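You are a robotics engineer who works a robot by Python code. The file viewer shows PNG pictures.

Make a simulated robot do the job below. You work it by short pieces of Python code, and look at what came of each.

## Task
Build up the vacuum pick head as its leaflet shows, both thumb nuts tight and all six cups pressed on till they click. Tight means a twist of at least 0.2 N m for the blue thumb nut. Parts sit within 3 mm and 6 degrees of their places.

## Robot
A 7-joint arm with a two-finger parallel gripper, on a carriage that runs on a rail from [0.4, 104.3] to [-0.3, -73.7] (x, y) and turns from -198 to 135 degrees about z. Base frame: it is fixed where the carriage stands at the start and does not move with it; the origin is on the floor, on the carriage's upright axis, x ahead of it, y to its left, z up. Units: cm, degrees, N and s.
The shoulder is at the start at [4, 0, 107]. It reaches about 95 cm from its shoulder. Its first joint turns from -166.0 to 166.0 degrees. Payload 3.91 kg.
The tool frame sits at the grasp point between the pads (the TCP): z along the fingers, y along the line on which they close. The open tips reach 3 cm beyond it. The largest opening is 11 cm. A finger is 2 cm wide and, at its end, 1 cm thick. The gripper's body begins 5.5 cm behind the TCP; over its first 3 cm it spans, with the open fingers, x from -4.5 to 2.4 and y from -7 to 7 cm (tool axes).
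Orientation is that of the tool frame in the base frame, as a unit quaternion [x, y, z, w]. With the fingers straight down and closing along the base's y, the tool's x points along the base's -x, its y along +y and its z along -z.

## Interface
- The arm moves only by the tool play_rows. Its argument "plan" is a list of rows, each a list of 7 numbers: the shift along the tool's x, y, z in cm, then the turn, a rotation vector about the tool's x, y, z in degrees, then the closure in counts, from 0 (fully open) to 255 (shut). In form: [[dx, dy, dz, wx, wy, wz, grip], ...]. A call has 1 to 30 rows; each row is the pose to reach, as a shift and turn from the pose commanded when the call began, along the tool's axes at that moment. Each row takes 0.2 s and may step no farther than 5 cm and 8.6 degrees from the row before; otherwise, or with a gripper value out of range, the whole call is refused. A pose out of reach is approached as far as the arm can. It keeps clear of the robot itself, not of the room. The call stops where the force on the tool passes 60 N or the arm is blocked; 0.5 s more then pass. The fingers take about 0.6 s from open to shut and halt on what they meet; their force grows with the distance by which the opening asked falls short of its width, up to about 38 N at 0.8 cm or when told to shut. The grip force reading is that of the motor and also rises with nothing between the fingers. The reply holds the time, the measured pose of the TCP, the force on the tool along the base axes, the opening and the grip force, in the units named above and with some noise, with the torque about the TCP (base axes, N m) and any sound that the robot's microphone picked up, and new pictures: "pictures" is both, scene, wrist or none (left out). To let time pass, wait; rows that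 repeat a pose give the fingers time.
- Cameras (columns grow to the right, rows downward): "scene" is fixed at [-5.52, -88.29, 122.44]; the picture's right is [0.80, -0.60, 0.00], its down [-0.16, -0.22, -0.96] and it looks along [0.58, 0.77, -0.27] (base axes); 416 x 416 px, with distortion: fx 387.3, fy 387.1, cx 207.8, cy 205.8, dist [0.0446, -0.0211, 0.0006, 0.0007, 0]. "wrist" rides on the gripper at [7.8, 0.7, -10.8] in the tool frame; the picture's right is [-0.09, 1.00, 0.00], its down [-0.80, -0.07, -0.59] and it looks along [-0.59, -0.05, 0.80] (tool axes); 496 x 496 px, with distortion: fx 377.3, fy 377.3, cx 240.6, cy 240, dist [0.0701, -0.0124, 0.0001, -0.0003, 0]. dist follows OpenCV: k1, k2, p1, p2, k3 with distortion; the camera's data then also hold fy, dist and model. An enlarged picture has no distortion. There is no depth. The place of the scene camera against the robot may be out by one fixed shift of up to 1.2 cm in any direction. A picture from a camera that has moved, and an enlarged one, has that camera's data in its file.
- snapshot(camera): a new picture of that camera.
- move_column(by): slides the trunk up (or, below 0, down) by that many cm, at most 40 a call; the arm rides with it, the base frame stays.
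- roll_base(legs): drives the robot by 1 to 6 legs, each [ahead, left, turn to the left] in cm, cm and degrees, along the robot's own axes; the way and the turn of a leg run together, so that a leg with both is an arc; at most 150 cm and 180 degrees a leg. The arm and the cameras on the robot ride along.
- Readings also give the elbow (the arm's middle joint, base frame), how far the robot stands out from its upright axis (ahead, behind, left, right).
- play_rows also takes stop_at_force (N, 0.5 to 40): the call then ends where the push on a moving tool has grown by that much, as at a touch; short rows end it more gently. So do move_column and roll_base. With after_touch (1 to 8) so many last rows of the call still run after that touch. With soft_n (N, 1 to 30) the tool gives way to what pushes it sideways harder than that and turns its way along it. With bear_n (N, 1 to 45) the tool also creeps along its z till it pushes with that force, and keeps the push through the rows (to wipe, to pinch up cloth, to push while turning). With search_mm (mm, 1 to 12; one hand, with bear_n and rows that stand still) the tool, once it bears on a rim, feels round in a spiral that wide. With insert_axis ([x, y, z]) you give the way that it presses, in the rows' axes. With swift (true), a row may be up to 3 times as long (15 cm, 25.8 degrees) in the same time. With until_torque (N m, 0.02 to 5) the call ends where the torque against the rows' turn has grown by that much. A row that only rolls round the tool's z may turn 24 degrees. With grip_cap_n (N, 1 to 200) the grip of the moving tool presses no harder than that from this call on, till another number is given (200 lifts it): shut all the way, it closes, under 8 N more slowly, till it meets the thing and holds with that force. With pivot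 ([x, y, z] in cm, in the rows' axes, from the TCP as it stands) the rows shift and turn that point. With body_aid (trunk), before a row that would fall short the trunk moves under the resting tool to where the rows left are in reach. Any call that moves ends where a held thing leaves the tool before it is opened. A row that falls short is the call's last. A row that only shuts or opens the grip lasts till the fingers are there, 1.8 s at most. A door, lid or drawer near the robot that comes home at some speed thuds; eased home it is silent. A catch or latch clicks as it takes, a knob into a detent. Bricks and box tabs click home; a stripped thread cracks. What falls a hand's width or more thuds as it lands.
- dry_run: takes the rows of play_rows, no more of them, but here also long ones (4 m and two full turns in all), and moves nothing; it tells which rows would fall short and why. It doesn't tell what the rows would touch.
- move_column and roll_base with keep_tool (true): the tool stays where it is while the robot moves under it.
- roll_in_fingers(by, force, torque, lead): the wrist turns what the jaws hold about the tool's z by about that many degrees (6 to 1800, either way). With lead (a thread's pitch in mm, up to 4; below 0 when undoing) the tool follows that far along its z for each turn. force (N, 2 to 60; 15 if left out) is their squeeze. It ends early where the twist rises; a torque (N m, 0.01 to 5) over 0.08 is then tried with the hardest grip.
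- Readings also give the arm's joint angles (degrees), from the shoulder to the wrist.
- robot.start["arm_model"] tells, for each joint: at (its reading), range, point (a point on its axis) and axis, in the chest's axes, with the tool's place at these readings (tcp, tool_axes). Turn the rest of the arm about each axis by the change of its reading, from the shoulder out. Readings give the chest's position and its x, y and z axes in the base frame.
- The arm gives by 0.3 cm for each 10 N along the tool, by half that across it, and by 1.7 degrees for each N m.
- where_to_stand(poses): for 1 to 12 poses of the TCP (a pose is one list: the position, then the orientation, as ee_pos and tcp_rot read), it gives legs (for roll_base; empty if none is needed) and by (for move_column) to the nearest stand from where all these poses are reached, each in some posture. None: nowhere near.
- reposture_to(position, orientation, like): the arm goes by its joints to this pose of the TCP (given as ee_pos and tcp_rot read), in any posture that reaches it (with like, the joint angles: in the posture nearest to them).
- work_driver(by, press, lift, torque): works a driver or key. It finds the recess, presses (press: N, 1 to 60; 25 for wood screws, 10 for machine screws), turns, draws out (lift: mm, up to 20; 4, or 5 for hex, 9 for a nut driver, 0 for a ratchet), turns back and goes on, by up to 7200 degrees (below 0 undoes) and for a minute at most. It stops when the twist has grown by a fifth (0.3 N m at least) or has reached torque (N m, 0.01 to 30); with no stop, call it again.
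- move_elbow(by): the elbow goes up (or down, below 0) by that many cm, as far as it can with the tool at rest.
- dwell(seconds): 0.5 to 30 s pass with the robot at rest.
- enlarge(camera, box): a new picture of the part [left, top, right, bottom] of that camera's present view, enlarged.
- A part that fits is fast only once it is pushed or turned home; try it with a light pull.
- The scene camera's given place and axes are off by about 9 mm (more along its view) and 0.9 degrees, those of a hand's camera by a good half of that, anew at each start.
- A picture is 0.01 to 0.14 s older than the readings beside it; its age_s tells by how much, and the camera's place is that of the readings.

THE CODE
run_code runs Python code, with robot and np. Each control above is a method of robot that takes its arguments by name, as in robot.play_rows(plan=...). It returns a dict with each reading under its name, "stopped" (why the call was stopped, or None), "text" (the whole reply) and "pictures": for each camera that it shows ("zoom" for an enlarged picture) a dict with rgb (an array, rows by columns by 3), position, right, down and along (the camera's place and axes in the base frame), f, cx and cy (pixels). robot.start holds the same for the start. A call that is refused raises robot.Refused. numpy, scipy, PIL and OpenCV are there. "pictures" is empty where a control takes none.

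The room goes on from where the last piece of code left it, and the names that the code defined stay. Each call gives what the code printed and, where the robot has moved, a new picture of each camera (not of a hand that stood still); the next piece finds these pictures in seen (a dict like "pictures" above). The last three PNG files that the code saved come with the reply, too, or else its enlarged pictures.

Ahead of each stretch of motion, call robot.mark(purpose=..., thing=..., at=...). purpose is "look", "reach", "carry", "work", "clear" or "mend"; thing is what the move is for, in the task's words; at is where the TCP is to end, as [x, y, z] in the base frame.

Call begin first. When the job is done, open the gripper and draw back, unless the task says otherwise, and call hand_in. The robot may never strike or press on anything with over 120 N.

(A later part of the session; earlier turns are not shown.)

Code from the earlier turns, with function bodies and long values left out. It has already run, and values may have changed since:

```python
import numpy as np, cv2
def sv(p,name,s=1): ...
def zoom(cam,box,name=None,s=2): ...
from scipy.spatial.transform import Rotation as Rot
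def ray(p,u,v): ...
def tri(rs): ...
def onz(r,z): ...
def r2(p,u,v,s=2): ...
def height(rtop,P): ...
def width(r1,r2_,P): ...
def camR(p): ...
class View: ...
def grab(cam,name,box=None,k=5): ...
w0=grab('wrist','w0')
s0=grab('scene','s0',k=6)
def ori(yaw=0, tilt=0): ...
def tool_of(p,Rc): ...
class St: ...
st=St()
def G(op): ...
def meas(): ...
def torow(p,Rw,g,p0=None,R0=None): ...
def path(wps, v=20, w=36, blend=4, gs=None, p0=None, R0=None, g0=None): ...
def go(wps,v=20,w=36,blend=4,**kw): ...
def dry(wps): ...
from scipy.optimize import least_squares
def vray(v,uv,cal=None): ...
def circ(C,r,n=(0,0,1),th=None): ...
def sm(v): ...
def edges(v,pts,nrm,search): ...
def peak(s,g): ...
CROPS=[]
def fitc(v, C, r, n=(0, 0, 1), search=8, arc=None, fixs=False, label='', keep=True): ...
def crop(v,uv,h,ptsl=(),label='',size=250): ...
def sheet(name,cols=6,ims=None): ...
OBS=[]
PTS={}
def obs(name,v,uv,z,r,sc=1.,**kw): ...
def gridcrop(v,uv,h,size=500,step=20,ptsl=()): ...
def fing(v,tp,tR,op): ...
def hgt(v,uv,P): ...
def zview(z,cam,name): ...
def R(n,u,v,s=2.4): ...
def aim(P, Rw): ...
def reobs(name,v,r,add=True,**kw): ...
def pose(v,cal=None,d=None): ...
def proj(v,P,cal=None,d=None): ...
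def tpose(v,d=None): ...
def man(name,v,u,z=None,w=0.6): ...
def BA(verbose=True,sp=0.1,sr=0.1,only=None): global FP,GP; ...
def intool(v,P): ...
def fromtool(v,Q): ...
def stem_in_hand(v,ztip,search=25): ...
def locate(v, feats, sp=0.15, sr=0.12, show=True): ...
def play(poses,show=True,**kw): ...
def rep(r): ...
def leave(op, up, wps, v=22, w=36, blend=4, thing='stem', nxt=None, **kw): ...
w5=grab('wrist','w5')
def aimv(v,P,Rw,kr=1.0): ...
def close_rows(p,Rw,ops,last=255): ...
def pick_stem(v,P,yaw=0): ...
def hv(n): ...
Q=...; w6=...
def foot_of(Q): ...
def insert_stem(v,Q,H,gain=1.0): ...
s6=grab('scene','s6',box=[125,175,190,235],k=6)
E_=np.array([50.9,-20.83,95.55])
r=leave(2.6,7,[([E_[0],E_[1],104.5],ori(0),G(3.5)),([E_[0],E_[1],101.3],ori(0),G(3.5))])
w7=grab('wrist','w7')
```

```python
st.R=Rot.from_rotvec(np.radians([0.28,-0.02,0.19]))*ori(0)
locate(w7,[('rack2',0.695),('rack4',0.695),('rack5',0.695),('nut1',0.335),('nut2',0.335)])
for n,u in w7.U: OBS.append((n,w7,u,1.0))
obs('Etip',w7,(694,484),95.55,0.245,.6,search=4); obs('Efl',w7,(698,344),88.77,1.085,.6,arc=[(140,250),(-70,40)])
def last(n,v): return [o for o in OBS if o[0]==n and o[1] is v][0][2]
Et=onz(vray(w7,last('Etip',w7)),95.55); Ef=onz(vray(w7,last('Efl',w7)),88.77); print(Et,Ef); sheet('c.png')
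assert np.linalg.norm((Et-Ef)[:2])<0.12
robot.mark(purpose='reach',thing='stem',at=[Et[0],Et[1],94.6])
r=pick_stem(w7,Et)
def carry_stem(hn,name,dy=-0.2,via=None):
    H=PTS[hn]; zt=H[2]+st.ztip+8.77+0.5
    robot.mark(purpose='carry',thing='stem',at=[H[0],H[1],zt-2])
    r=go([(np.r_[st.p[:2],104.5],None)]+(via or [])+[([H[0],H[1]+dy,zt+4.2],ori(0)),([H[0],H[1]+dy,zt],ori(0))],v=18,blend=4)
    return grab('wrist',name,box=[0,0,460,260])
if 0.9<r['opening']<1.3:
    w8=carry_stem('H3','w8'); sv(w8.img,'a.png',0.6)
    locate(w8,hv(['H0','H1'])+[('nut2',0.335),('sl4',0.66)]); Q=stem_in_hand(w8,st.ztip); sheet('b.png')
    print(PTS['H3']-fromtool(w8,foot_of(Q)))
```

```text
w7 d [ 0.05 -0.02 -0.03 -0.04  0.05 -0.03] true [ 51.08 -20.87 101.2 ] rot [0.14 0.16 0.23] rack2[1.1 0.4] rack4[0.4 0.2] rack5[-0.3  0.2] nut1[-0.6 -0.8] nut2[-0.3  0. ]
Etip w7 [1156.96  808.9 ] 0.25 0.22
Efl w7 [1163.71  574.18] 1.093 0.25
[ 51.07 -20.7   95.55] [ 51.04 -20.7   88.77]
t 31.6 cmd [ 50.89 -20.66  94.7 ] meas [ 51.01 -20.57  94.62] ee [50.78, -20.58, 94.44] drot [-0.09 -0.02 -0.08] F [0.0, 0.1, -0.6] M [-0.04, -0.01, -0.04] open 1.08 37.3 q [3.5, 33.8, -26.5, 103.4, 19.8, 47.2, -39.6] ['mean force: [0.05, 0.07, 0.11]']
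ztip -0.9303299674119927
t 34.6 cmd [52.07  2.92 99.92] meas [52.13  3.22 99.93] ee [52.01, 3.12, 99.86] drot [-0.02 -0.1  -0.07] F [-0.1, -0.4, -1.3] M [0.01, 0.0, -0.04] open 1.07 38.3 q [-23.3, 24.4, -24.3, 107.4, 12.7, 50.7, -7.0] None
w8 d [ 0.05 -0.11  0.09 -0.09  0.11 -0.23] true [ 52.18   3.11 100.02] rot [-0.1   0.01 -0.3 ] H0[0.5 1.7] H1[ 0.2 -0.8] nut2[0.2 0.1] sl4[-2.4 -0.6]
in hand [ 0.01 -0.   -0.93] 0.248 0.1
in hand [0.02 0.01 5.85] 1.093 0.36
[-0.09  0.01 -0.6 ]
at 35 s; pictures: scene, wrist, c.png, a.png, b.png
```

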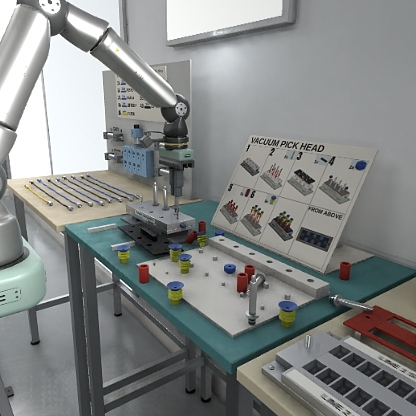

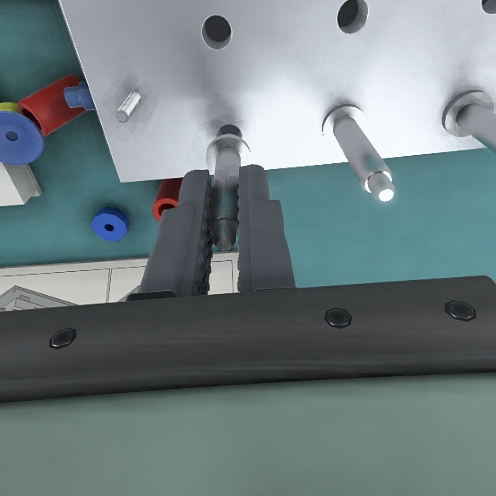

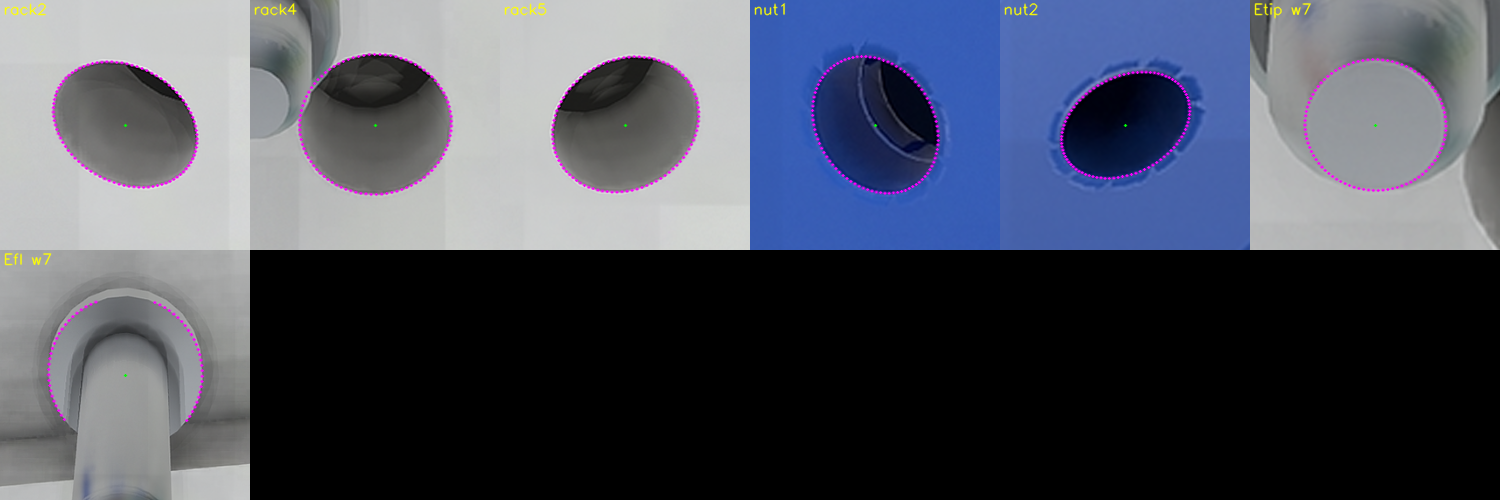

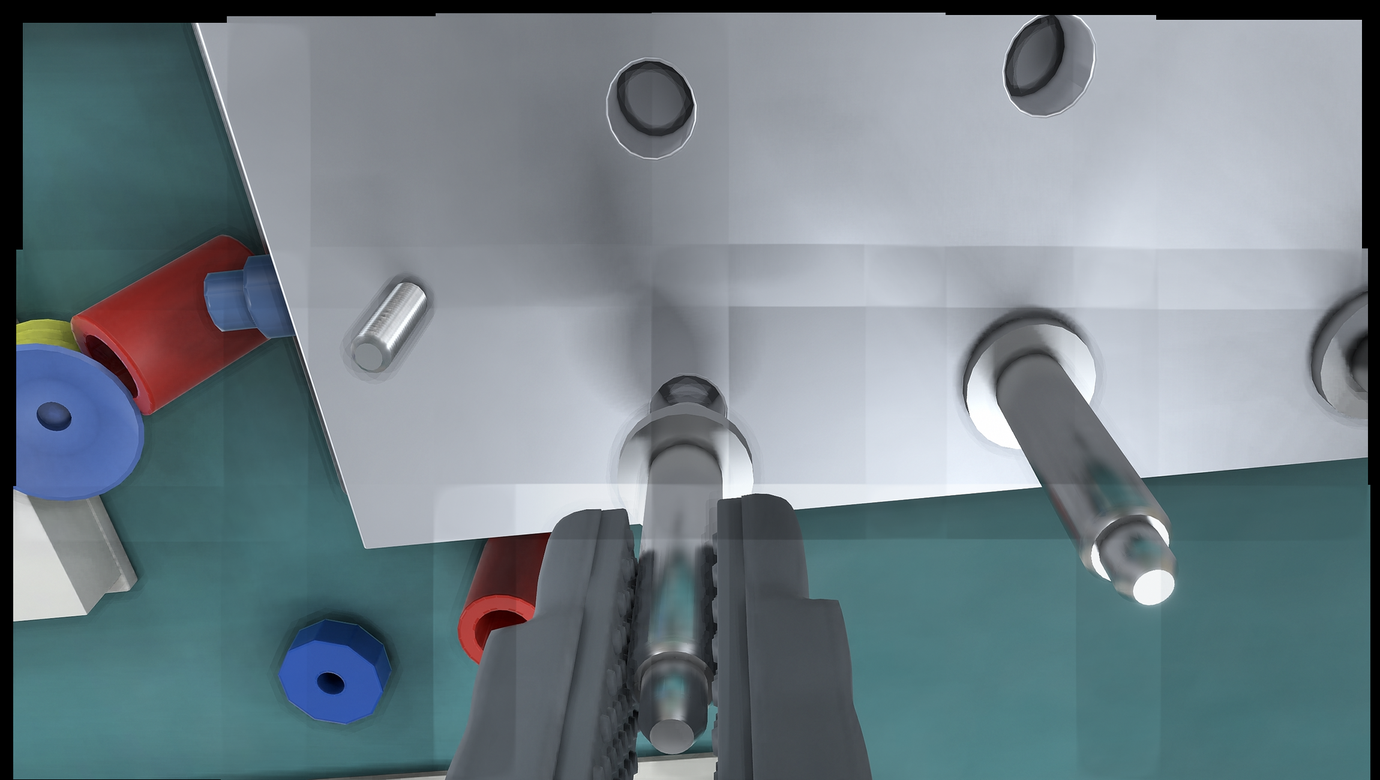

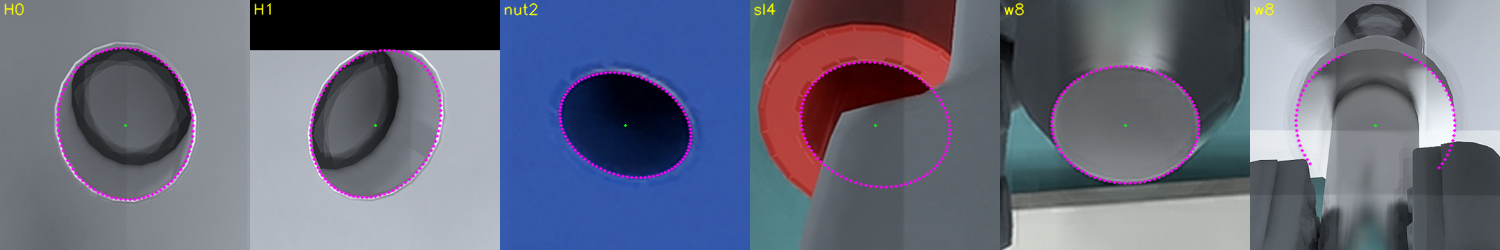

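```python
obs('stud0',w8,(369,356),94.29,0.198,.6,search=4); print(PTS['stud0']); CROPS.clear()
r=insert_stem(w8,Q,PTS['H3'])
assert abs(st.mp[2]-(PTS['H3'][2]+st.ztip+8.77-1.57))<0.25
B_=PTS['Btip']
r=leave(2.6,7.5,[([B_[0],B_[1],107],ori(0),G(3.0))],v=24)
w9=grab('wrist','w9'); sv(w9.img,'a.png',0.6)
```

```text
stud0 w8 [613.99 594.24] 0.199 0.11
[49.66 -1.32 94.29]
foot [52.16  3.1  92.18] err [-0.09  0.01  0.  ] gap 0.5980658335337807
t 37.3 cmd [51.98  2.93 97.91] meas [52.    2.96 97.91] ee [51.95, 2.98, 97.81] drot [ 0.01 -0.15  0.07] F [0.2, 0.9, -0.4] M [0.02, -0.01, -0.03] open 1.07 38.7 q [-22.6, 26.0, -23.5, 108.8, 13.7, 47.7, -8.0] ["stopped in row 11: the force on the tool changed by as much as was asked; the commanded pose now lies on the row's line, as far along as the tool got"]
depth left 0.14469664902730983
t 41.2 cmd [ 36.58 -44.82 107.  ] meas [ 36.92 -45.01 106.87] ee [36.76, -45.08, 106.78] drot [-0.08 -0.04  0.16] F [-0.7, -0.7, -0.3] M [0.03, -0.04, -0.01] open 2.89 0.1 q [30.4, 32.1, -34.4, 86.2, 19.0, 67.5, -68.0] None
at 41 s; pictures: scene, wrist, a.png
```

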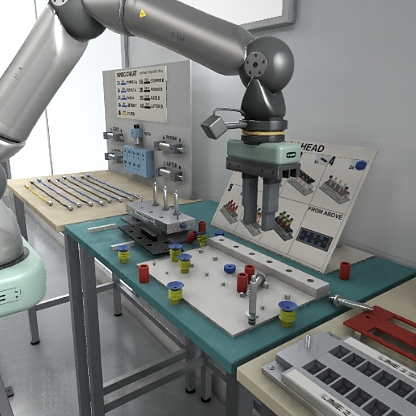

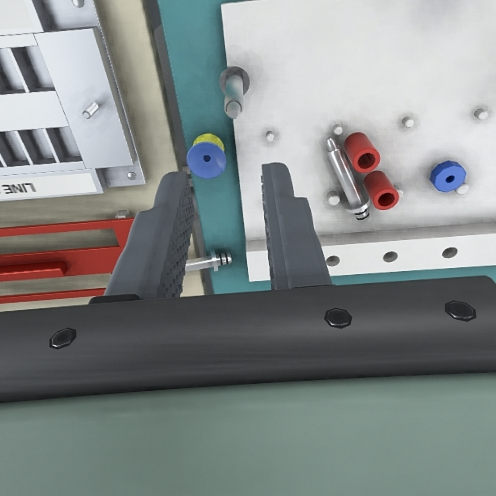

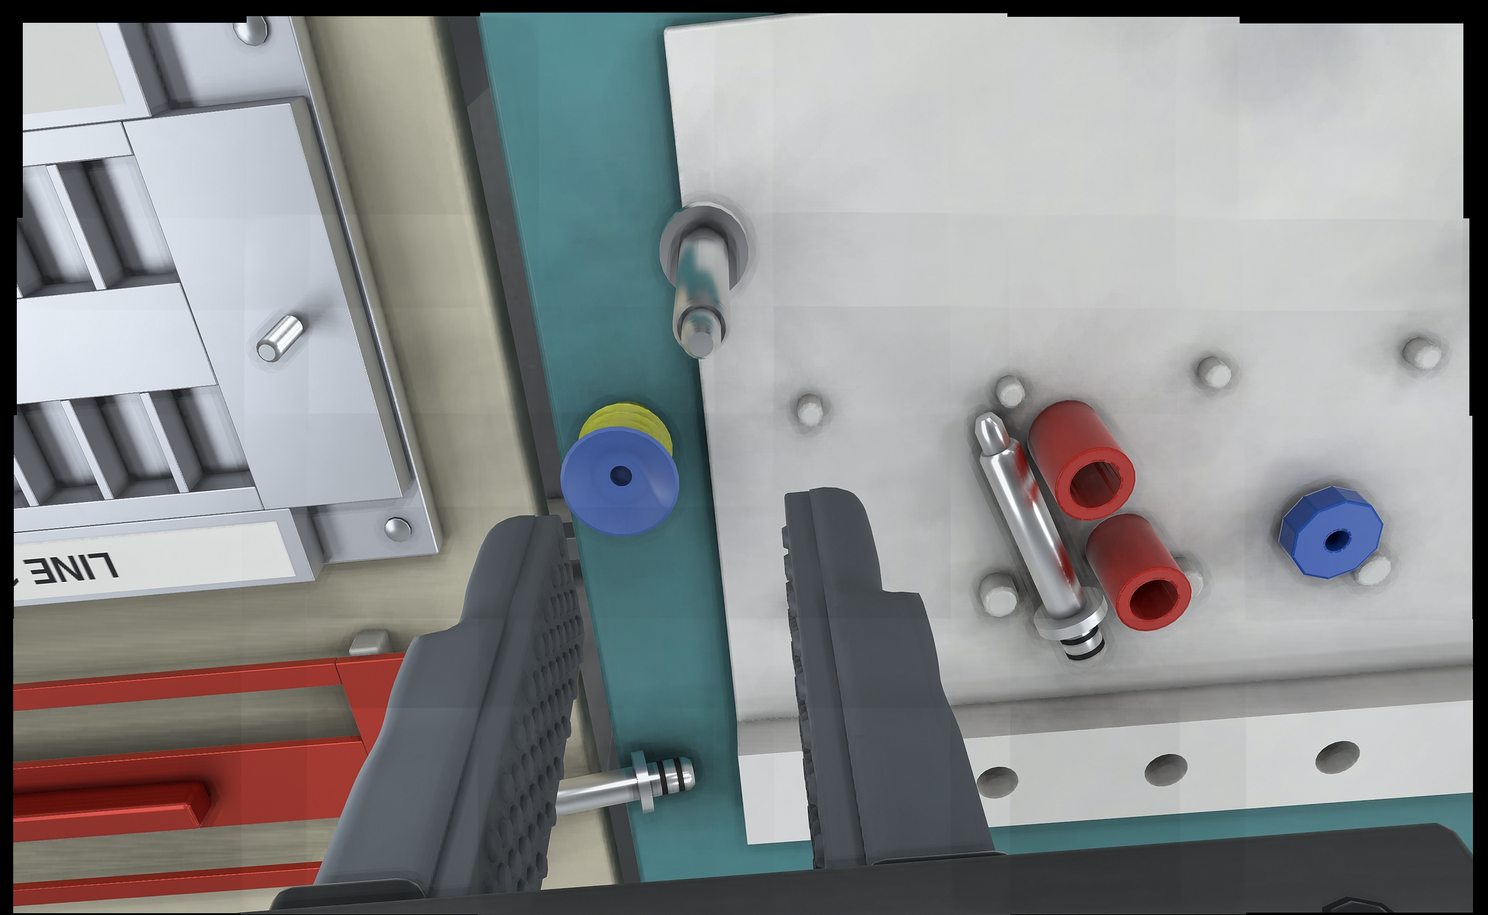

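```python
locate(w9,[('rack1',0.695,(-90,110)),('rack2',0.695),('rack3',0.695),('nut1',0.335),('sl2',0.66),('sl3',0.66),('cup4',1.58),('Btip',0.247)])
for n,u in w9.U: OBS.append((n,w9,u,1.0))
CROPS.clear()
for n,a,b,c,rr in [('pg0',(810,413),(646,625),(910,608),0.27),('pg1',(1011,393),(773,614),(817,552),0.27),('pg2',(1216,374),(904,603),(734,504),0.27),('pg3',(1426,355),(1035,592),(660,460),0.27),('pb1',(999,599),(782,737),(927,508),0.42),('pb3',(1375,571),(1028,719),None,0.42)]:
    man(n,w9,np.array(a)/.6,87.7,0.15); man(n,w0,np.array(b)/.6,w=0.15)
    if c: man(n,s0,np.array(c)/.75,w=0.15)
BA(only=('p','sl','B','cup','nut'))
def revol(v,P,u,prof,dense=10):
    # silhouette points of a body of revolution; prof: list of (s0,s1,r0,r1)
    o=pose(v)[0]; u=np.asarray(u,float)/np.linalg.norm(u); out=[]
    for s0,s1,r0,r1 in prof:
        for t in np.linspace(0.08,0.92,max(3,int(abs(s1-s0)*dense))):
            C=P+u*(s0+t*(s1-s0)); rr=r0+t*(r1-r0); w=o-C; w-=u*(w@u); D=np.linalg.norm(w); w/=D; b=np.cross(u,w); c=rr/D
            for sg in (-1,1): out.append(C+rr*(c*w+sg*np.sqrt(1-c*c)*b))
    return np.array(out)
STEM=[(0.2,1.55,0.6,0.6),(1.57,1.97,1.1,1.1),(2.0,7.5,0.6,0.6),(7.6,8.25,0.4,0.4),(8.3,8.77,0.4,0.25)]
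def stem_pts(v,P,u):
    u=np.asarray(u,float)/np.linalg.norm(u)
    return proj(v,np.vstack([revol(v,P,u,STEM)]+[circ(P+u*s,r,u)[::3] for s,r in [(0,0.45),(1.57,1.1),(1.97,1.1),(8.77,0.247)]]))
Ct,e=tri([vray(w9,np.array((987,417))/.6),vray(w0,np.array((761,630))/.6),vray(s0,np.array((841,560))/.75)]); print(Ct,e)
Cf,e=tri([vray(w9,np.array((1087,651))/.6),vray(w0,np.array((845,768))/.6),vray(s0,np.array((918,468))/.75)]); print(Cf,e,np.linalg.norm(Ct-Cf))
Dt,e=tri([vray(w0,np.array((413,881))/.6),vray(s0,np.array((1401,623))/.75)]); print(Dt,e)
Df,e=tri([vray(w9,np.array((694,773))/.6),vray(w0,np.array((588,847))/.6),vray(s0,np.array((1211,574))/.75)]); print(Df,e,np.linalg.norm(Dt-Df))
def showstem(P,u,views,name):
    u=u/np.linalg.norm(u); ims=[]
    for v in views:
        q=stem_pts(v,P,u); c=(q.max(0)+q.min(0))/2; ims.append(crop(v,c,(q.max(0)-q.min(0)).max()*0.6,[q],v.name,500))
    sheet(name,3,ims)
showstem(Ct-(Ct-Cf)/np.linalg.norm(Ct-Cf)*8.77,Ct-Cf,[w9,w0,s0],'a.png'); showstem(Df,Dt-Df,[w9,w0,s0],'b.png')
```

```text
w9 d [ 0.01 -0.04  0.03  0.03 -0.02 -0.08] true [ 36.93 -45.06 106.9 ] rot [-0.05 -0.05  0.08] rack1[-0.  0.] rack2[0.1 0. ] rack3[-0.2  0.1] nut1[ 0.1 -0.2] sl2[0.  0.2] sl3[0. 0.] cup4[ 0.1 -0.1] Btip[-0.1 -0. ]
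wrist [ 0.58  0.22 -0.14 -0.07 -0.13  0.58] [0.02 0.04 0.05 0.09 0.08 0.05]
scene [ 0.01 -1.08  2.37  0.5   0.05 -0.56] [0.1  0.09 0.15 0.04 0.07 0.05]
finger [0.97 3.   0.08] [ 0.66 -5.64 -8.81  2.21 -5.44 -7.38] cost 17.100075788634538
w0 d [-0.    0.01  0.06 -0.   -0.01  0.04] true [ 23.49 -37.97 118.3 ] sd [0.05 0.05 0.06 0.05 0.05 0.05]
w1 d [ 0.   -0.07 -0.07 -0.04 -0.   -0.02] true [ 30.73 -36.26  99.9 ] sd [0.04 0.05 0.04 0.05 0.06 0.05]
w2 d [ 0.03  0.06 -0.    0.03 -0.02  0.03] true [ 31.19 -36.15  94.09] sd [0.04 0.04 0.05 0.06 0.06 0.05]
w3 d [ 0.03 -0.01 -0.01  0.01 -0.   -0.02] true [ 52.44  16.08 102.15] sd [0.07 0.09 0.07 0.1  0.1  0.1 ]
w5 d [-0.12  0.04  0.03  0.    0.03  0.01] true [ 58.21 -11.88 100.28] sd [0.06 0.06 0.06 0.09 0.1  0.06]
w7 d [ 0.02 -0.02 -0.04 -0.01  0.    0.  ] true [ 51.05 -20.87 101.19] sd [0.05 0.05 0.05 0.08 0.09 0.05]
w9 d [ 0.01 -0.03  0.03  0.04 -0.   -0.06] true [ 36.93 -45.04 106.89] sd [0.05 0.05 0.05 0.06 0.07 0.05]
Btip [ 36.58 -44.81  95.55] w0[ 0.1 -0.1] w1[0. 0.] s0[ 0.1 -0.1] w9[-0. -0.]
cup1 [ 30.55 -30.5   89.75] w0[-0.1  0.1] s0[ 0.  -0.1] w1[0.2 0. ] w2[-0.1 -0.1]
cup1h [ 30.55 -30.5   89.31] w2[0. 0.] w1[ 0.  -0.1] w0[-0.1  0. ] s0[0.  0.1]
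cup2 [ 38.61 -21.39  90.36] s0[-0.1 -0.1] w1[-0.  0.]
cup3 [ 40.33 -14.97  90.36] w0[ 0.1 -0.2] s0[ 0.5 -0. ]
cup4 [ 41.95 -47.64  89.75] w0[-0.  -0.1] s0[ 0.1 -0.1] w9[ 0. -0.]
nut1 [ 46.55 -27.16  88.16] w0[0.1 0.1] s0[0.1 0.1] w7[-0. -0.] w9[ 0. -0.]
nut2 [59.69 -6.98 87.56] w5[ 0. -0.] s0[ 0. -0.] w7[-0.  0.]
pb1 [ 47.87 -36.84  87.69] w9[0.3 0.5] w0[-0.7  0.1] s0[-0.8  0.6]
pb3 [ 47.98 -25.52  87.71] w9[-0.2 -0.4] w0[0.2 0.5]
pg0 [ 41.44 -42.34  87.4 ] w9[ 0.7 -0.5] w0[-1.1  2.1] s0[-0.8  1.1]
pg1 [ 41.38 -36.79  87.5 ] w9[ 0.3 -0.2] w0[-0.7  2. ] s0[-1.6  1.2]
pg2 [ 41.42 -31.19  87.43] w9[ 1.3 -0.1] w0[-1.9  1.6] s0[-0.9  1.8]
pg3 [ 41.43 -25.61  87.45] w9[ 0.8 -0.3] w0[-1.1  1.9] s0[-1.   1.7]
sl1 [ 30.02 -19.1   89.56] w0[-0.   0.1] s0[-0.2  0. ]
sl2 [ 43.06 -35.05  90.16] w0[ 0.1 -0. ] s0[-0.1  0.1] w1[-0.1  0. ] w9[-0.  0.]
sl3 [ 46.8  -33.05  90.16] w0[-0.  0.] s0[-0. -0.] w9[-0. -0.]
sl4 [57.52 -1.76 89.56] w5[ 0. -0.] s0[ 0. -0.]
[ 42.24 -37.37  87.14] [0.08, 0.05, 0.05]
[ 49.95 -34.03  87.91] [0.03, 0.11, 0.14] 8.432807722383378
[ 54.2  -55.71  88.74] [0.02, 0.02]
[ 54.48 -47.09  86.9 ] [0.03, 0.03, 0.01] 8.814391682566463
at 41 s; pictures: a.png, b.png
```

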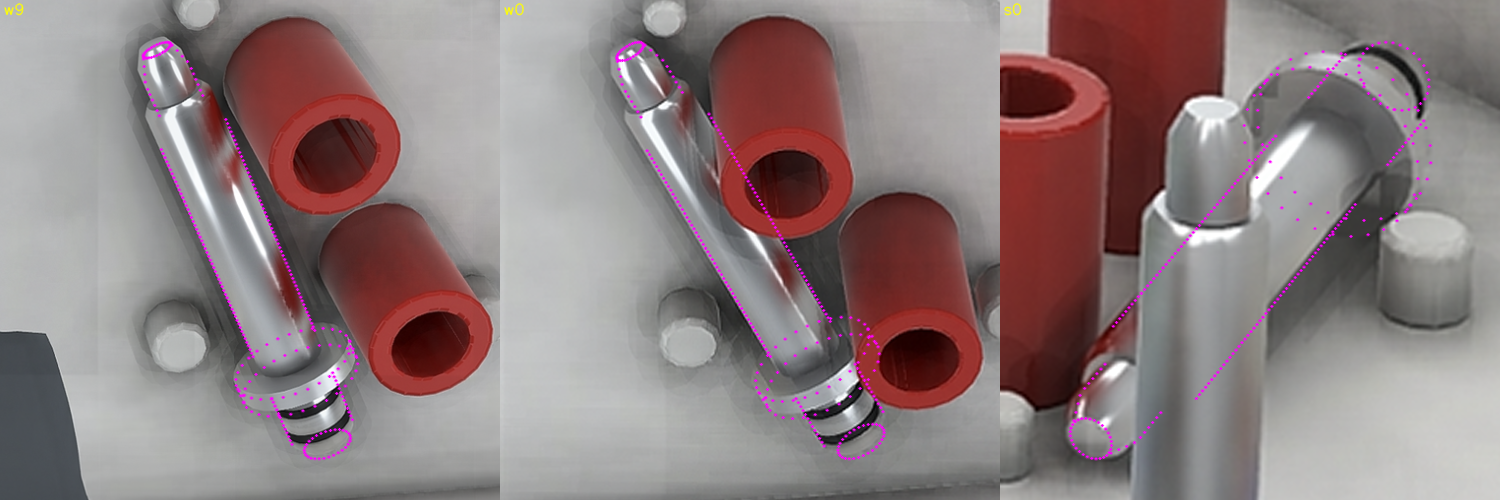

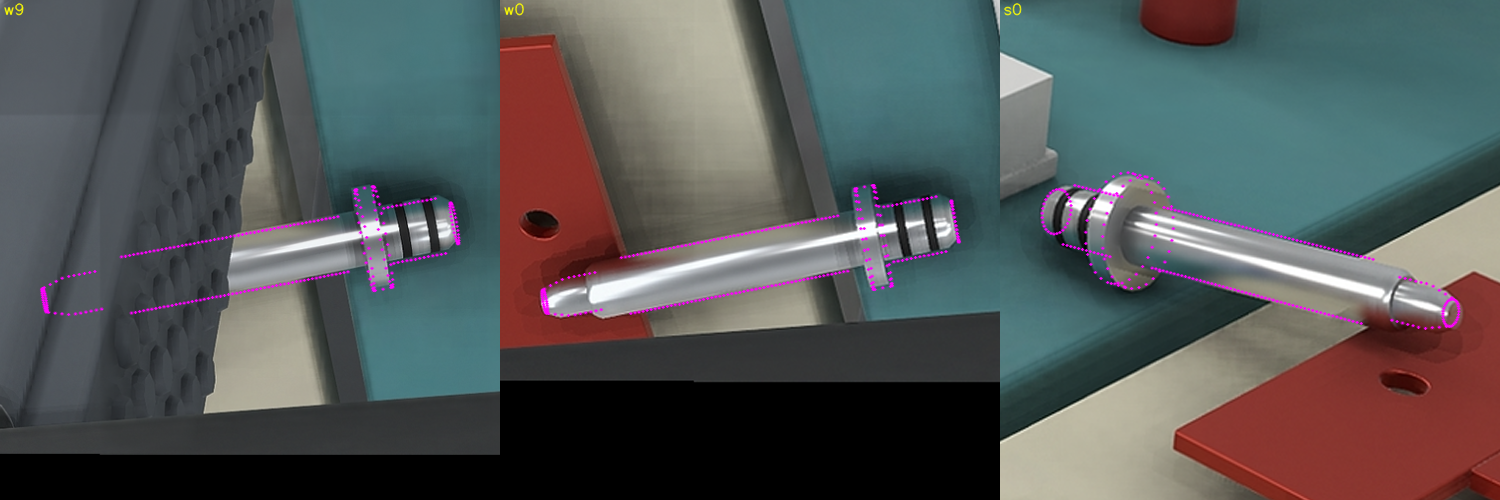

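```python
B_=PTS['Btip']; robot.mark(purpose='reach',thing='stem',at=[B_[0],B_[1],94.6])
p=np.array([B_[0]-0.18,B_[1]+0.12,B_[2]-0.9])
r=go([(p,ori(0),G(2.6))],v=12)
def quick_stem(name,P):
    v=grab('wrist',name,box=[180,120,280,270]); v.d=np.zeros(6)
    u,rr,e=fitc(v,P-[0,0,6.78],1.09,search=30,arc=[(140,250),(-70,40)]); Pf=onz(vray(v,u),P[2]-6.78)
    print('stem in tool',intool(v,Pf),rr,e); return intool(v,Pf)
q=quick_stem('w10',B_); sheet('a.png')
```

```text
t 43.4 cmd [ 36.4  -44.69  94.65] meas [ 36.45 -44.66  94.61] ee [36.37, -44.73, 94.51] drot [0.04 0.1  0.14] F [0.1, -0.5, 0.4] M [-0.01, -0.03, -0.03] open 2.62 0.0 q [32.3, 39.8, -30.8, 94.7, 24.4, 52.5, -72.6] None
stem in tool [-0.09 -0.1   5.84] 1.091034070776468 0.2581341637706986
at 43 s; pictures: scene, wrist, a.png
```

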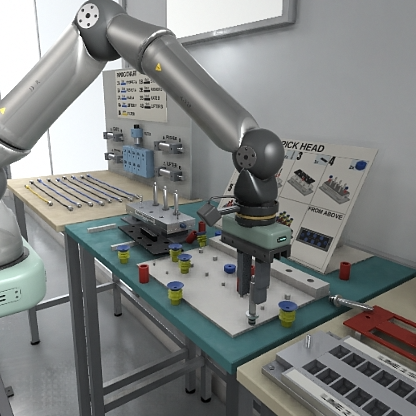

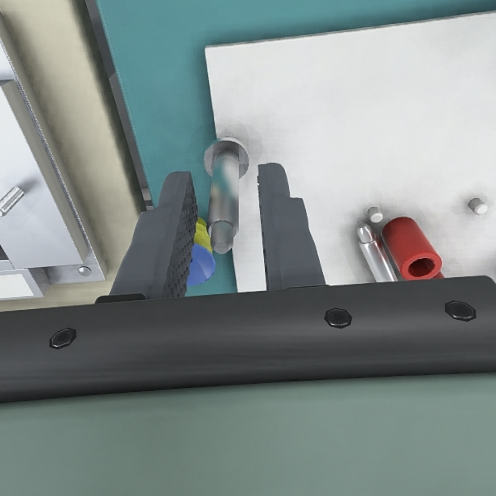

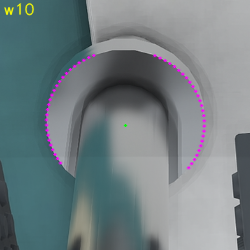

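```python
r=play(close_rows(st.p,st.R,[2.1,1.6,1.2])); st.ztip=st.mp[2]-B_[2]
if 0.9<r['opening']<1.3:
    w11=carry_stem('H2','w11',via=[([45.5,3,104.5],ori(0))]); sv(w11.img,'a.png',0.6)
    locate(w11,hv(['H0','H1'])+[('stud1',0.198)]); w11.guess=-0.09; Q=stem_in_hand(w11,st.ztip); sheet('b.png')
    print(PTS['H2']-fromtool(w11,foot_of(Q)))
```

```text
t 44.8 cmd [ 36.4  -44.69  94.65] meas [ 36.44 -44.66  94.59] ee [36.37, -44.72, 94.49] drot [0.05 0.1  0.14] F [0.1, -1.2, -0.1] M [0.01, 0.0, -0.01] open 1.07 38.4 q [32.3, 39.8, -30.8, 94.7, 24.4, 52.4, -72.6] ['mean force: [0.25, -0.1, 0.13]']
t 50.1 cmd [47.27 14.97 99.9 ] meas [47.24 15.06 99.84] ee [47.27, 15.02, 99.81] drot [0.12 0.04 0.18] F [-0.5, 0.0, 0.1] M [0.0, 0.05, -0.01] open 1.07 38.1 q [-33.5, 20.5, -17.0, 112.2, 8.0, 48.4, 12.1] None
w11 d [ 0.    0.08  0.07 -0.16 -0.    0.1 ] true [47.25 15.14 99.92] rot [-0.04  0.04  0.28] H0[-0.3  0.3] H1[ 0.5 -0.2] stud1[-0.1 -0.1]
in hand [-0.09  0.01 -0.96] 0.248 0.08
in hand [-0.09 -0.    5.82] 1.09 0.38
[-0.07  0.05 -0.52]
at 50 s; pictures: scene, wrist, a.png, b.png
```

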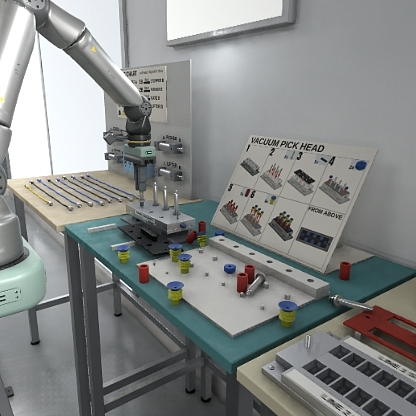

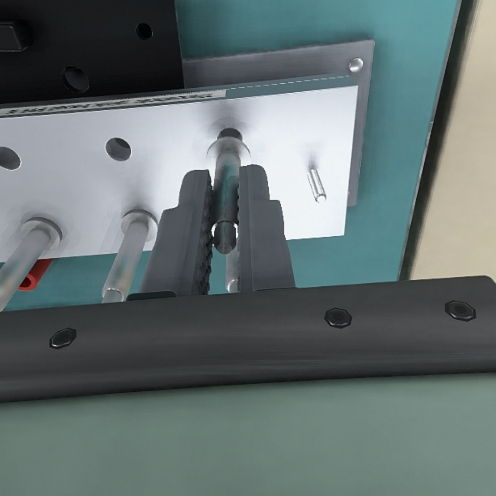

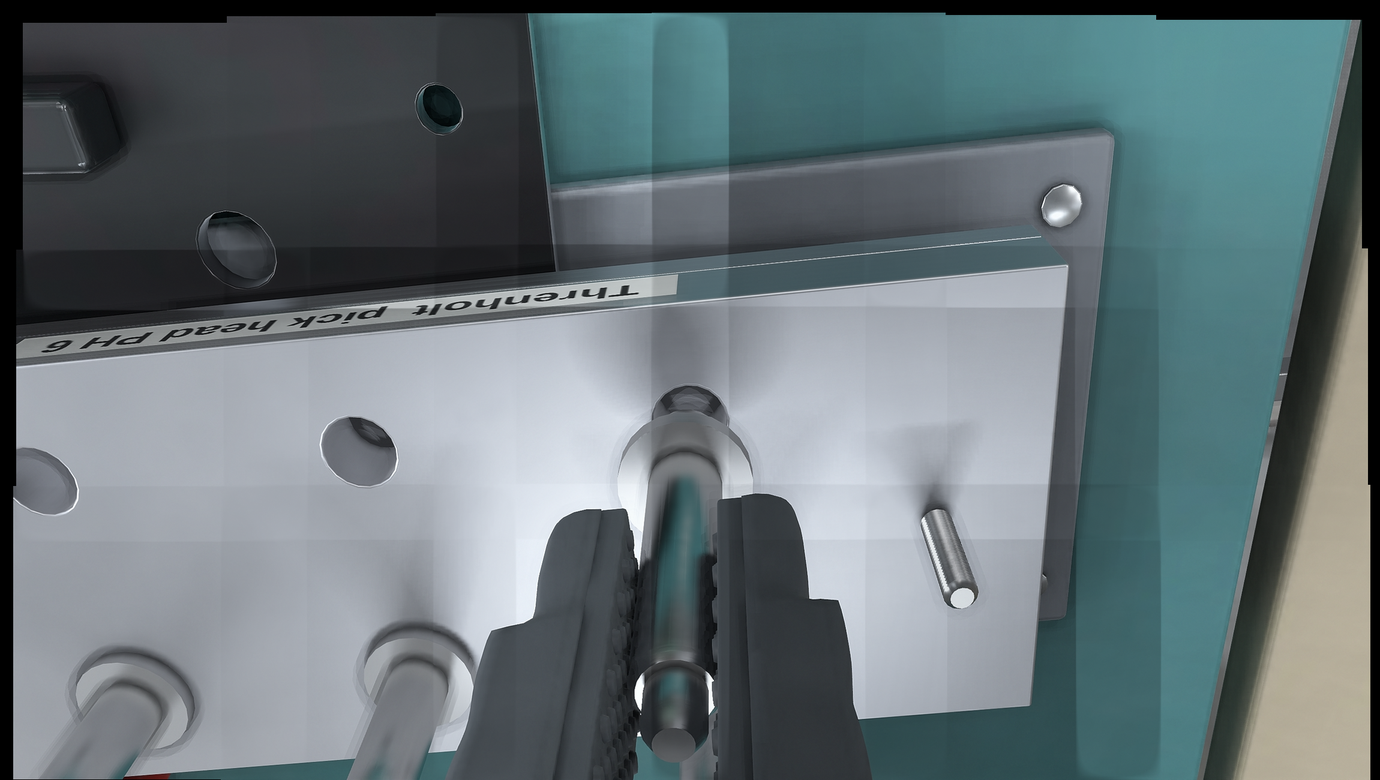

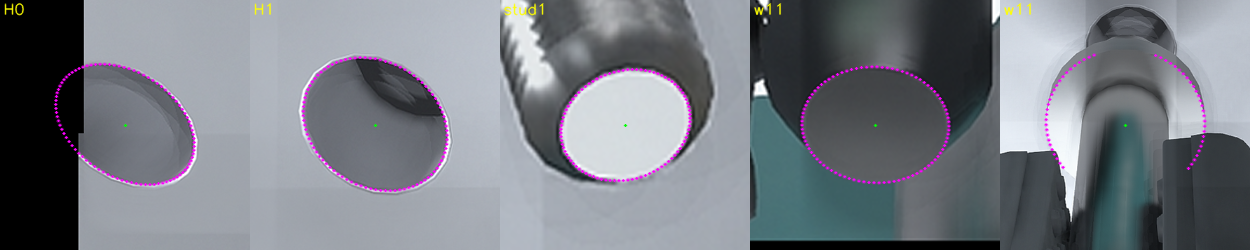

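```python
r=insert_stem(w11,Q,PTS['H2'])
s7=grab('scene','s7',box=[205,245,416,345],k=6); sv(s7.img,'c.png',1.2)
def sil(v,P,u,prof,dense=8):
    o=pose(v)[0]; out=[]; nr=[]
    for s0,s1,r0,r1 in prof:
        for t in np.linspace(0.1,0.9,max(3,int(abs(s1-s0)*dense))):
            C=P+u*(s0+t*(s1-s0)); rr=r0+t*(r1-r0); w=o-C; w-=u*(w@u); D=np.linalg.norm(w); w/=D; b=np.cross(u,w); c=rr/D
            for sg in (-1,1): out.append(C+rr*(c*w+sg*np.sqrt(1-c*c)*b)); nr.append(u)
    return np.array(out),np.array(nr)
def rim(v,C,r,u,side=None,n=36):
    th=np.linspace(0,2*np.pi,n,endpoint=False); X=circ(C,r,u,th); Tg=np.cross(u,X-C); o=pose(v)[0]
    front=((X-C)*(o-X)).sum(1)>0
    m=np.ones(n,bool) if side is None else (front if side=='front' else ~front)
    return X[m],Tg[m]
def fit_edges(views,model,x0,srs=(8,5,3,2.5),prior=None,mask=None):
    x=np.array(x0,float)
    for sr in srs:
        data=[]
        for v in views:
            X,Tg=model(v,x,x); q=proj(v,X); t=proj(v,X+Tg*0.01)-q; t/=np.linalg.norm(t,axis=1)[:,None]; N=np.c_[t[:,1],-t[:,0]]
            d,b=peak(*edges(v,q,N,sr)); w=np.clip(b/25,0,1)
            w*=(q[:,0]>5)&(q[:,1]>5)&(q[:,0]<v.img.shape[1]-5)&(q[:,1]<v.img.shape[0]-5)
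            if mask: w*=mask(v,X,q)
            data.append((v,q+N*d[:,None],N,w))
        xr=x.copy()
        def f(y):
            r=[w*((proj(v,model(v,y,xr)[0])-E)*N).sum(1) for v,E,N,w in data]
            if prior is not None: r.append((y-np.array(x0))/np.array(prior))
            return np.concatenate(r)
        s=least_squares(f,x,loss='cauchy',f_scale=max(0.6,sr/4)); x=s.x
    return x,float(np.median(abs(s.fun[abs(s.fun)>1e-9])))
def udir(a,b): a,b=np.radians([a,b]); return np.array([np.cos(a)*np.cos(b),np.sin(a)*np.cos(b),np.sin(b)])
def uang(u): u=u/np.linalg.norm(u); return np.degrees([np.arctan2(u[1],u[0]),np.arcsin(u[2])])
def rimf(v,y,xr,get,s,r,side):
    P,u=get(y); Pr,ur=get(xr); th=np.linspace(0,2*np.pi,40,endpoint=False)
    Xr=circ(Pr+ur*s,r,ur,th); o=pose(v)[0]; front=((Xr-Pr-ur*s)*(o-Xr)).sum(1)>0
    facing=(o-Pr-ur*s)@ur*side>0
    m=np.ones(40,bool) if facing else front
    X=circ(P+u*s,r,u,th)[m]; return X,np.cross(u,X-P-u*s)
getU=lambda y:(y[:3],udir(*y[3:5]))
def stem_model(v,y,xr,get=getU):
    P,u=get(y); L=[sil(v,P,u,[(0.25,1.5,0.6,0.6),(2.1,7.55,0.6,0.6),(7.8,8.25,0.4,0.4)]),rimf(v,y,xr,get,1.57,1.095,-1),rimf(v,y,xr,get,1.97,1.095,1),rimf(v,y,xr,get,8.77,0.247,1)]
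    return np.vstack([l[0] for l in L]),np.vstack([l[1] for l in L])
def showm(views,model,x,name,size=500):
    ims=[]
    for v in views:
        q=proj(v,model(v,x,x)[0]); c=(q.max(0)+q.min(0))/2; ims.append(crop(v,c,(q.max(0)-q.min(0)).max()*0.62,[q],v.name,size))
    sheet(name,3,ims)
uC=(Ct-Cf)/np.linalg.norm(Ct-Cf)
xC,e=fit_edges([w9,w0,s7],stem_model,np.r_[Ct-uC*8.7,uang(uC)]); print('C',xC,e,getU(xC)[0]+8.77*getU(xC)[1]); showm([w9,w0,s7],stem_model,xC,'a.png')
xD,e=fit_edges([w9,w0,s7],stem_model,np.r_[Df,uang(Dt-Df)]); print('D',xD,e,getU(xD)[0]+8.77*getU(xD)[1]); showm([w9,w0,s7],stem_model,xD,'b.png')
PC,uC=getU(xC); lat=np.cross([0,0,1],uC); lat/=np.linalg.norm(lat)
for n in ('sl2','sl3','pg1','pb1','nut1','cup4','pg0'):
    d=PTS[n]-PC; h=uC.copy(); h[2]=0; h/=np.linalg.norm(h); print(n,'along',round(d@h,2),'lat',round(d@lat,2))
```

```text
foot [47.34 15.12 92.11] err [-0.07  0.05  0.  ] gap 0.5200551038169579
t 52.8 cmd [47.2  15.01 97.93] meas [47.25 15.14 97.93] ee [47.13, 15.02, 97.76] drot [0.02 0.09 0.15] F [-0.4, 0.3, 0.9] M [0.04, 0.01, 0.01] open 1.07 38.2 q [-33.0, 22.3, -16.4, 113.3, 8.7, 45.5, 11.5] ["stopped in row 11: the force on the tool changed by as much as was asked; the commanded pose now lies on the row's line, as far along as the tool got"]
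depth left 0.17447863140399988
C [  50.1   -33.97   87.98 -156.4    -4.78] 0.14592367243050083 [ 42.09 -37.46  87.25]
D [ 54.4  -47.15  86.89 -91.03  11.81] 0.16440964088103643 [ 54.24 -55.73  88.69]
sl2 along 6.88 lat -1.82
sl3 along 2.66 lat -2.16
pg1 along 9.13 lat -0.9
pb1 along 3.2 lat 1.74
nut1 along 0.53 lat -7.66
cup4 along 12.94 lat 9.26
pg0 along 11.29 lat 4.2
at 53 s; pictures: scene, wrist, c.png, a.png, b.png
```

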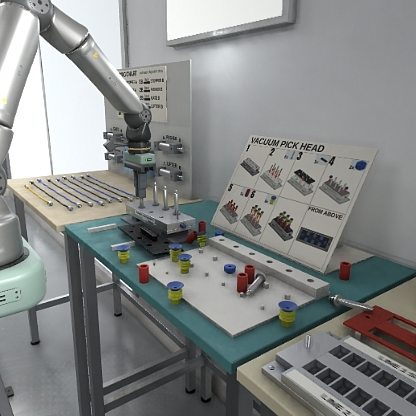

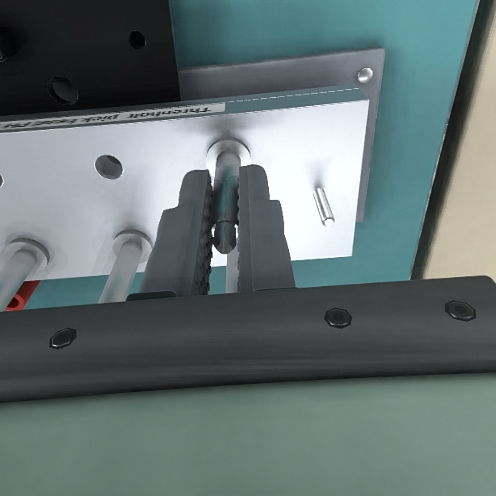

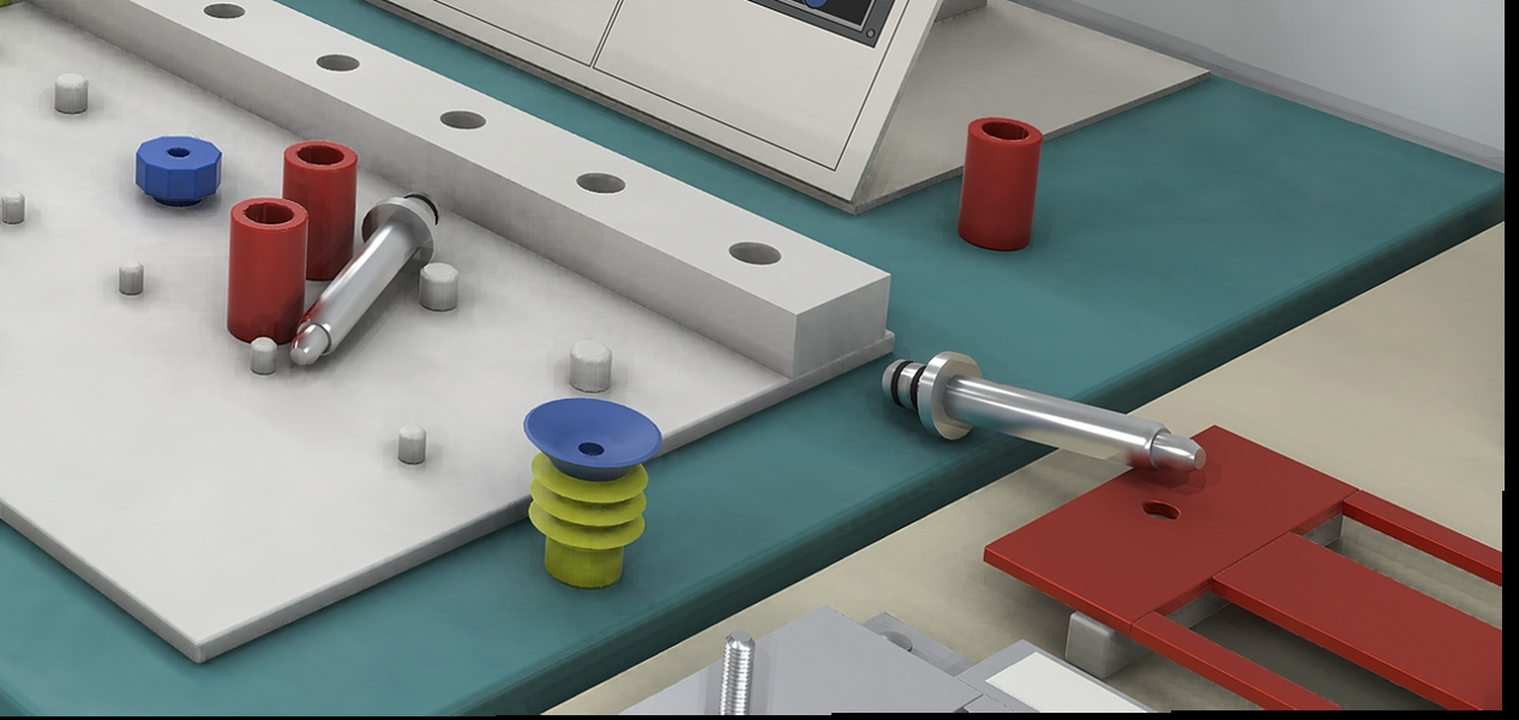

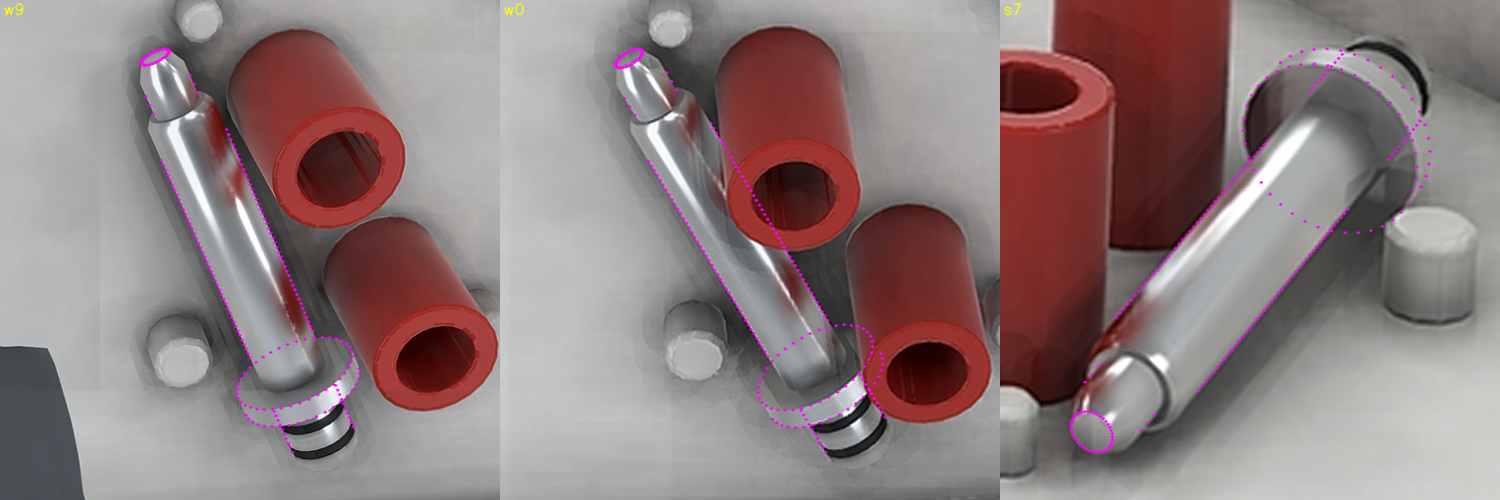

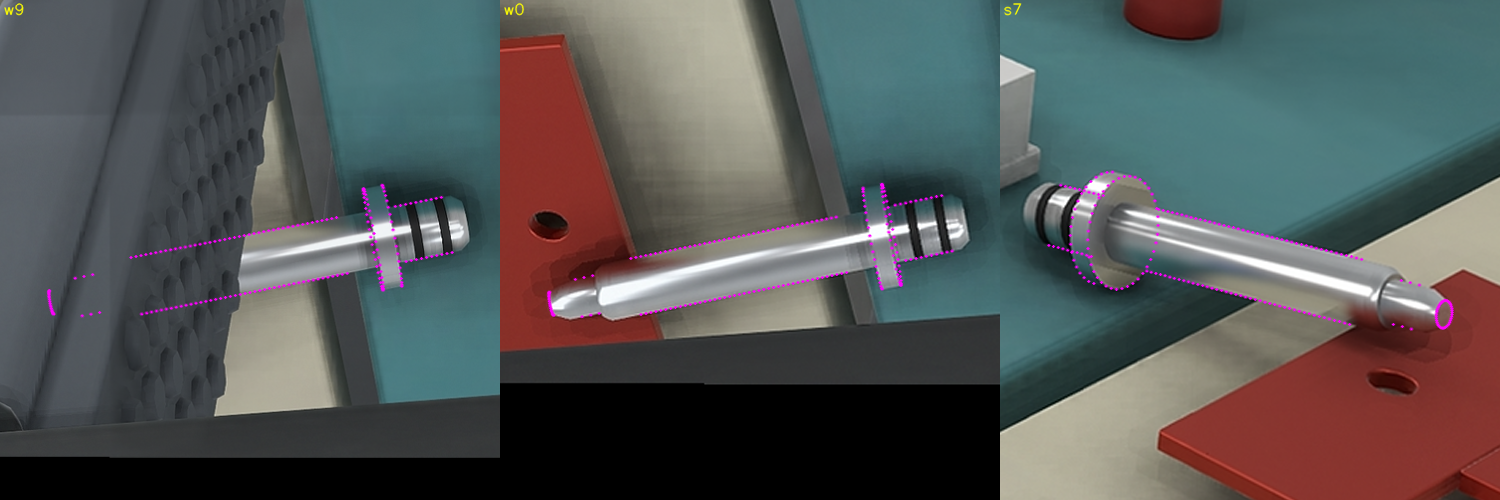

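```python
PD,uD=getU(xD)
def lying_grasp(P,u,s,alpha,depth):
    az=np.degrees(np.arctan2(u[1],u[0])); Rw=ori(az,alpha)
    gp=P+u*s; return gp-Rw.apply([0,0,3-depth]),Rw
pD,RD=lying_grasp(PD,uD,4.3,35,0.8)
print(pD,RD.as_matrix(),'u in tool',RD.inv().apply(uD))
for c in ([-1,0,3],[1,0,3],[-1,0,0],[-4.5,0,-5.5],[-4.5,0,-13]): print(c,pD+RD.apply(c))
print('red edge',[tri([vray(s7,np.array(a)/1.2),vray(w0,np.array(b)/.6)]) for a,b in [((985,549),(418,768)),((1161,509),(412,847))]])
betaD=np.degrees(np.arccos(-RD.inv().apply(uD)[2])); print(betaD)
RP=ori(0,-betaD); footT=RD.inv().apply(PD-pD); print(footT)
pP=PTS['H1']+[0,0,0.5]-RP.apply(footT); print(pP)
print(dry([(st.p+[0,0,7.5],st.R),([50,-30,106],ori(-55,15)),(pD-RD.apply([0,0,6]),RD),(pD,RD),(pD+[0,0,10],RD),([45,-20,106],ori(-45,-5)),(pP+[-1,0,5],RP),(pP,RP),(pP-[0,0,2.2],RP)]))
AM=robot.start['arm_model']
def FK(q):
    Rm=np.eye(3); t=np.zeros(3); pts=[]
    for a,pt,ax,qq in zip(AM['at'],AM['point'],AM['axis'],q):
        pt=np.array(pt); pts.append(Rm@pt+t); Rj=Rot.from_rotvec(np.array(ax)/np.linalg.norm(ax)*np.radians(qq-a)).as_matrix()
        t=t+Rm@(pt-Rj@pt); Rm=Rm@Rj
    ch=np.array([0,0,107.05])
    return Rm@np.array(AM['tcp'])+t+ch,Rot.from_matrix(Rm@np.array(AM['tool_axes']).T),np.array(pts)+ch
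def IKpath(q,poses):
    q=np.array(q,float); out=[]
    for ps in poses:
        p,Rw=ps[:2]
        for it in range(8):
            a,b,_=FK(q); e=np.r_[p-a,(Rw*b.inv()).as_rotvec()*30]
            if np.linalg.norm(e)<0.02: break
            J=np.zeros((6,7))
            for j in range(7):
                dq=q.copy(); dq[j]+=0.01; a2,b2,_=FK(dq); J[:,j]=np.r_[a2-a,(b2*b.inv()).as_rotvec()*30]/0.01
            q=q+J.T@np.linalg.solve(J@J.T+1e-4*np.eye(6),e)
        out.append(q.copy())
    return np.array(out)
print(FK(st.r['joint angles'])[0])
P=path([(st.p+[0,0,7.5],st.R),(pD-RD.apply([0,0,6]),RD),(pD,RD),(pD+[0,0,10],RD),(pP+[-1,0,5],RP),(pP,RP)])
q=IKpath(st.r['joint angles'],P)
for i in range(0,len(P),3): print(P[i][0],np.round(q[i]),FK(q[i])[2][3])
```

```text
[ 54.3  -52.62  89.57] [[ 0.01  1.    0.01]
 [ 0.82 -0.02  0.57]
 [ 0.57  0.   -0.82]] u in tool [-0.68 -0.   -0.73]
[-1, 0, 3] [ 54.31 -51.72  86.54]
[1, 0, 3] [ 54.34 -50.08  87.69]
[-1, 0, 0] [ 54.28 -53.44  89.  ]
[-4.5, 0, -5.5] [ 54.18 -59.46  91.5 ]
[-4.5, 0, -13] [ 54.1  -63.76  97.64]
red edge [(array([ 48.12, -54.13,  87.62]), [0.08, 0.08]), (array([ 52.9 , -55.65,  87.74]), [0.03, 0.03])]
43.1856703984623
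[ 2.94 -0.    5.34]
[45.74  9.15 97.99]
would fall short: row 3, 4, 5, 6 (row 3: joint 6 at its end (1 is at the shoulder); short by 12.4 cm and 18.0 degrees; another posture of the arm reaches the last pose; with body_aid the robot looks for a place from which the rows are in reach)
[47.11 15.1  97.78]
[47.2  15.01 98.72] [-33.  22. -17. 113.   8.  47.  12.] [ 19.07   8.54 141.08]
[ 47.53  11.68 104.9 ] [-31.  16. -19. 109.   8.  57.  12.] [ 16.56   6.01 142.61]
[ 48.69   0.01 103.12] [-17.  19. -24. 109.  16.  60.   3.] [ 19.66   3.27 141.73]
[ 49.84 -11.67 101.32] [ -3.  28. -28. 101.  24.  67.  -2.] [ 24.86  -0.61 139.04]
[ 51.   -23.35  99.52] [ 11.  40. -31.  87.  30.  79.  -2.] [ 30.11  -7.02 134.03]
[ 52.16 -35.03  97.72] [ 26.  55. -31.  62.  36.  93.   6.] [ 32.92 -16.2  126.02]
[ 53.31 -46.71  95.93] [ 37.  64. -35.  49.  43. 103.  14.] [ 31.23 -23.07 120.65]
[ 54.26 -54.65  92.53] [  772.  2263.  -896.  -329.  -341. -2292.  2033.] [ 26.97 -30.08 101.94]
[ 54.25 -52.31  97.52] [ 1275.  2398.   577.  -840.  1061. -1287.   387.] [33.97 -5.79 84.09]
[ 52.77 -42.76 100.12] [1477. 2957. 1549. -382. 1705. -965. -337.] [ 35.45 -19.36 116.79]
[ 50.98 -31.19 100.76] [1449. 2948. 1541. -424. 1699. -978. -369.] [ 39.24  -1.6  121.67]
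[ 49.19 -19.62 101.4 ] [1424. 2943. 1534. -449. 1701. -991. -389.] [ 35.34  12.8  124.73]
[ 47.41  -8.05 102.04] [ 1398.  2940.  1526.  -467.  1706. -1004.  -403.] [ 26.19  24.98 125.55]
[ 45.62   3.51 102.68] [ 1372.  2945.  1519.  -478.  1715. -1015.  -410.] [ 13.29  33.7  122.42]
[45.59  9.15 98.77] [ 1362.  2954.  1525.  -481.  1728. -1023.  -415.] [  8.17  36.56 117.29]
at 53 s; pictures: scene, wrist
```

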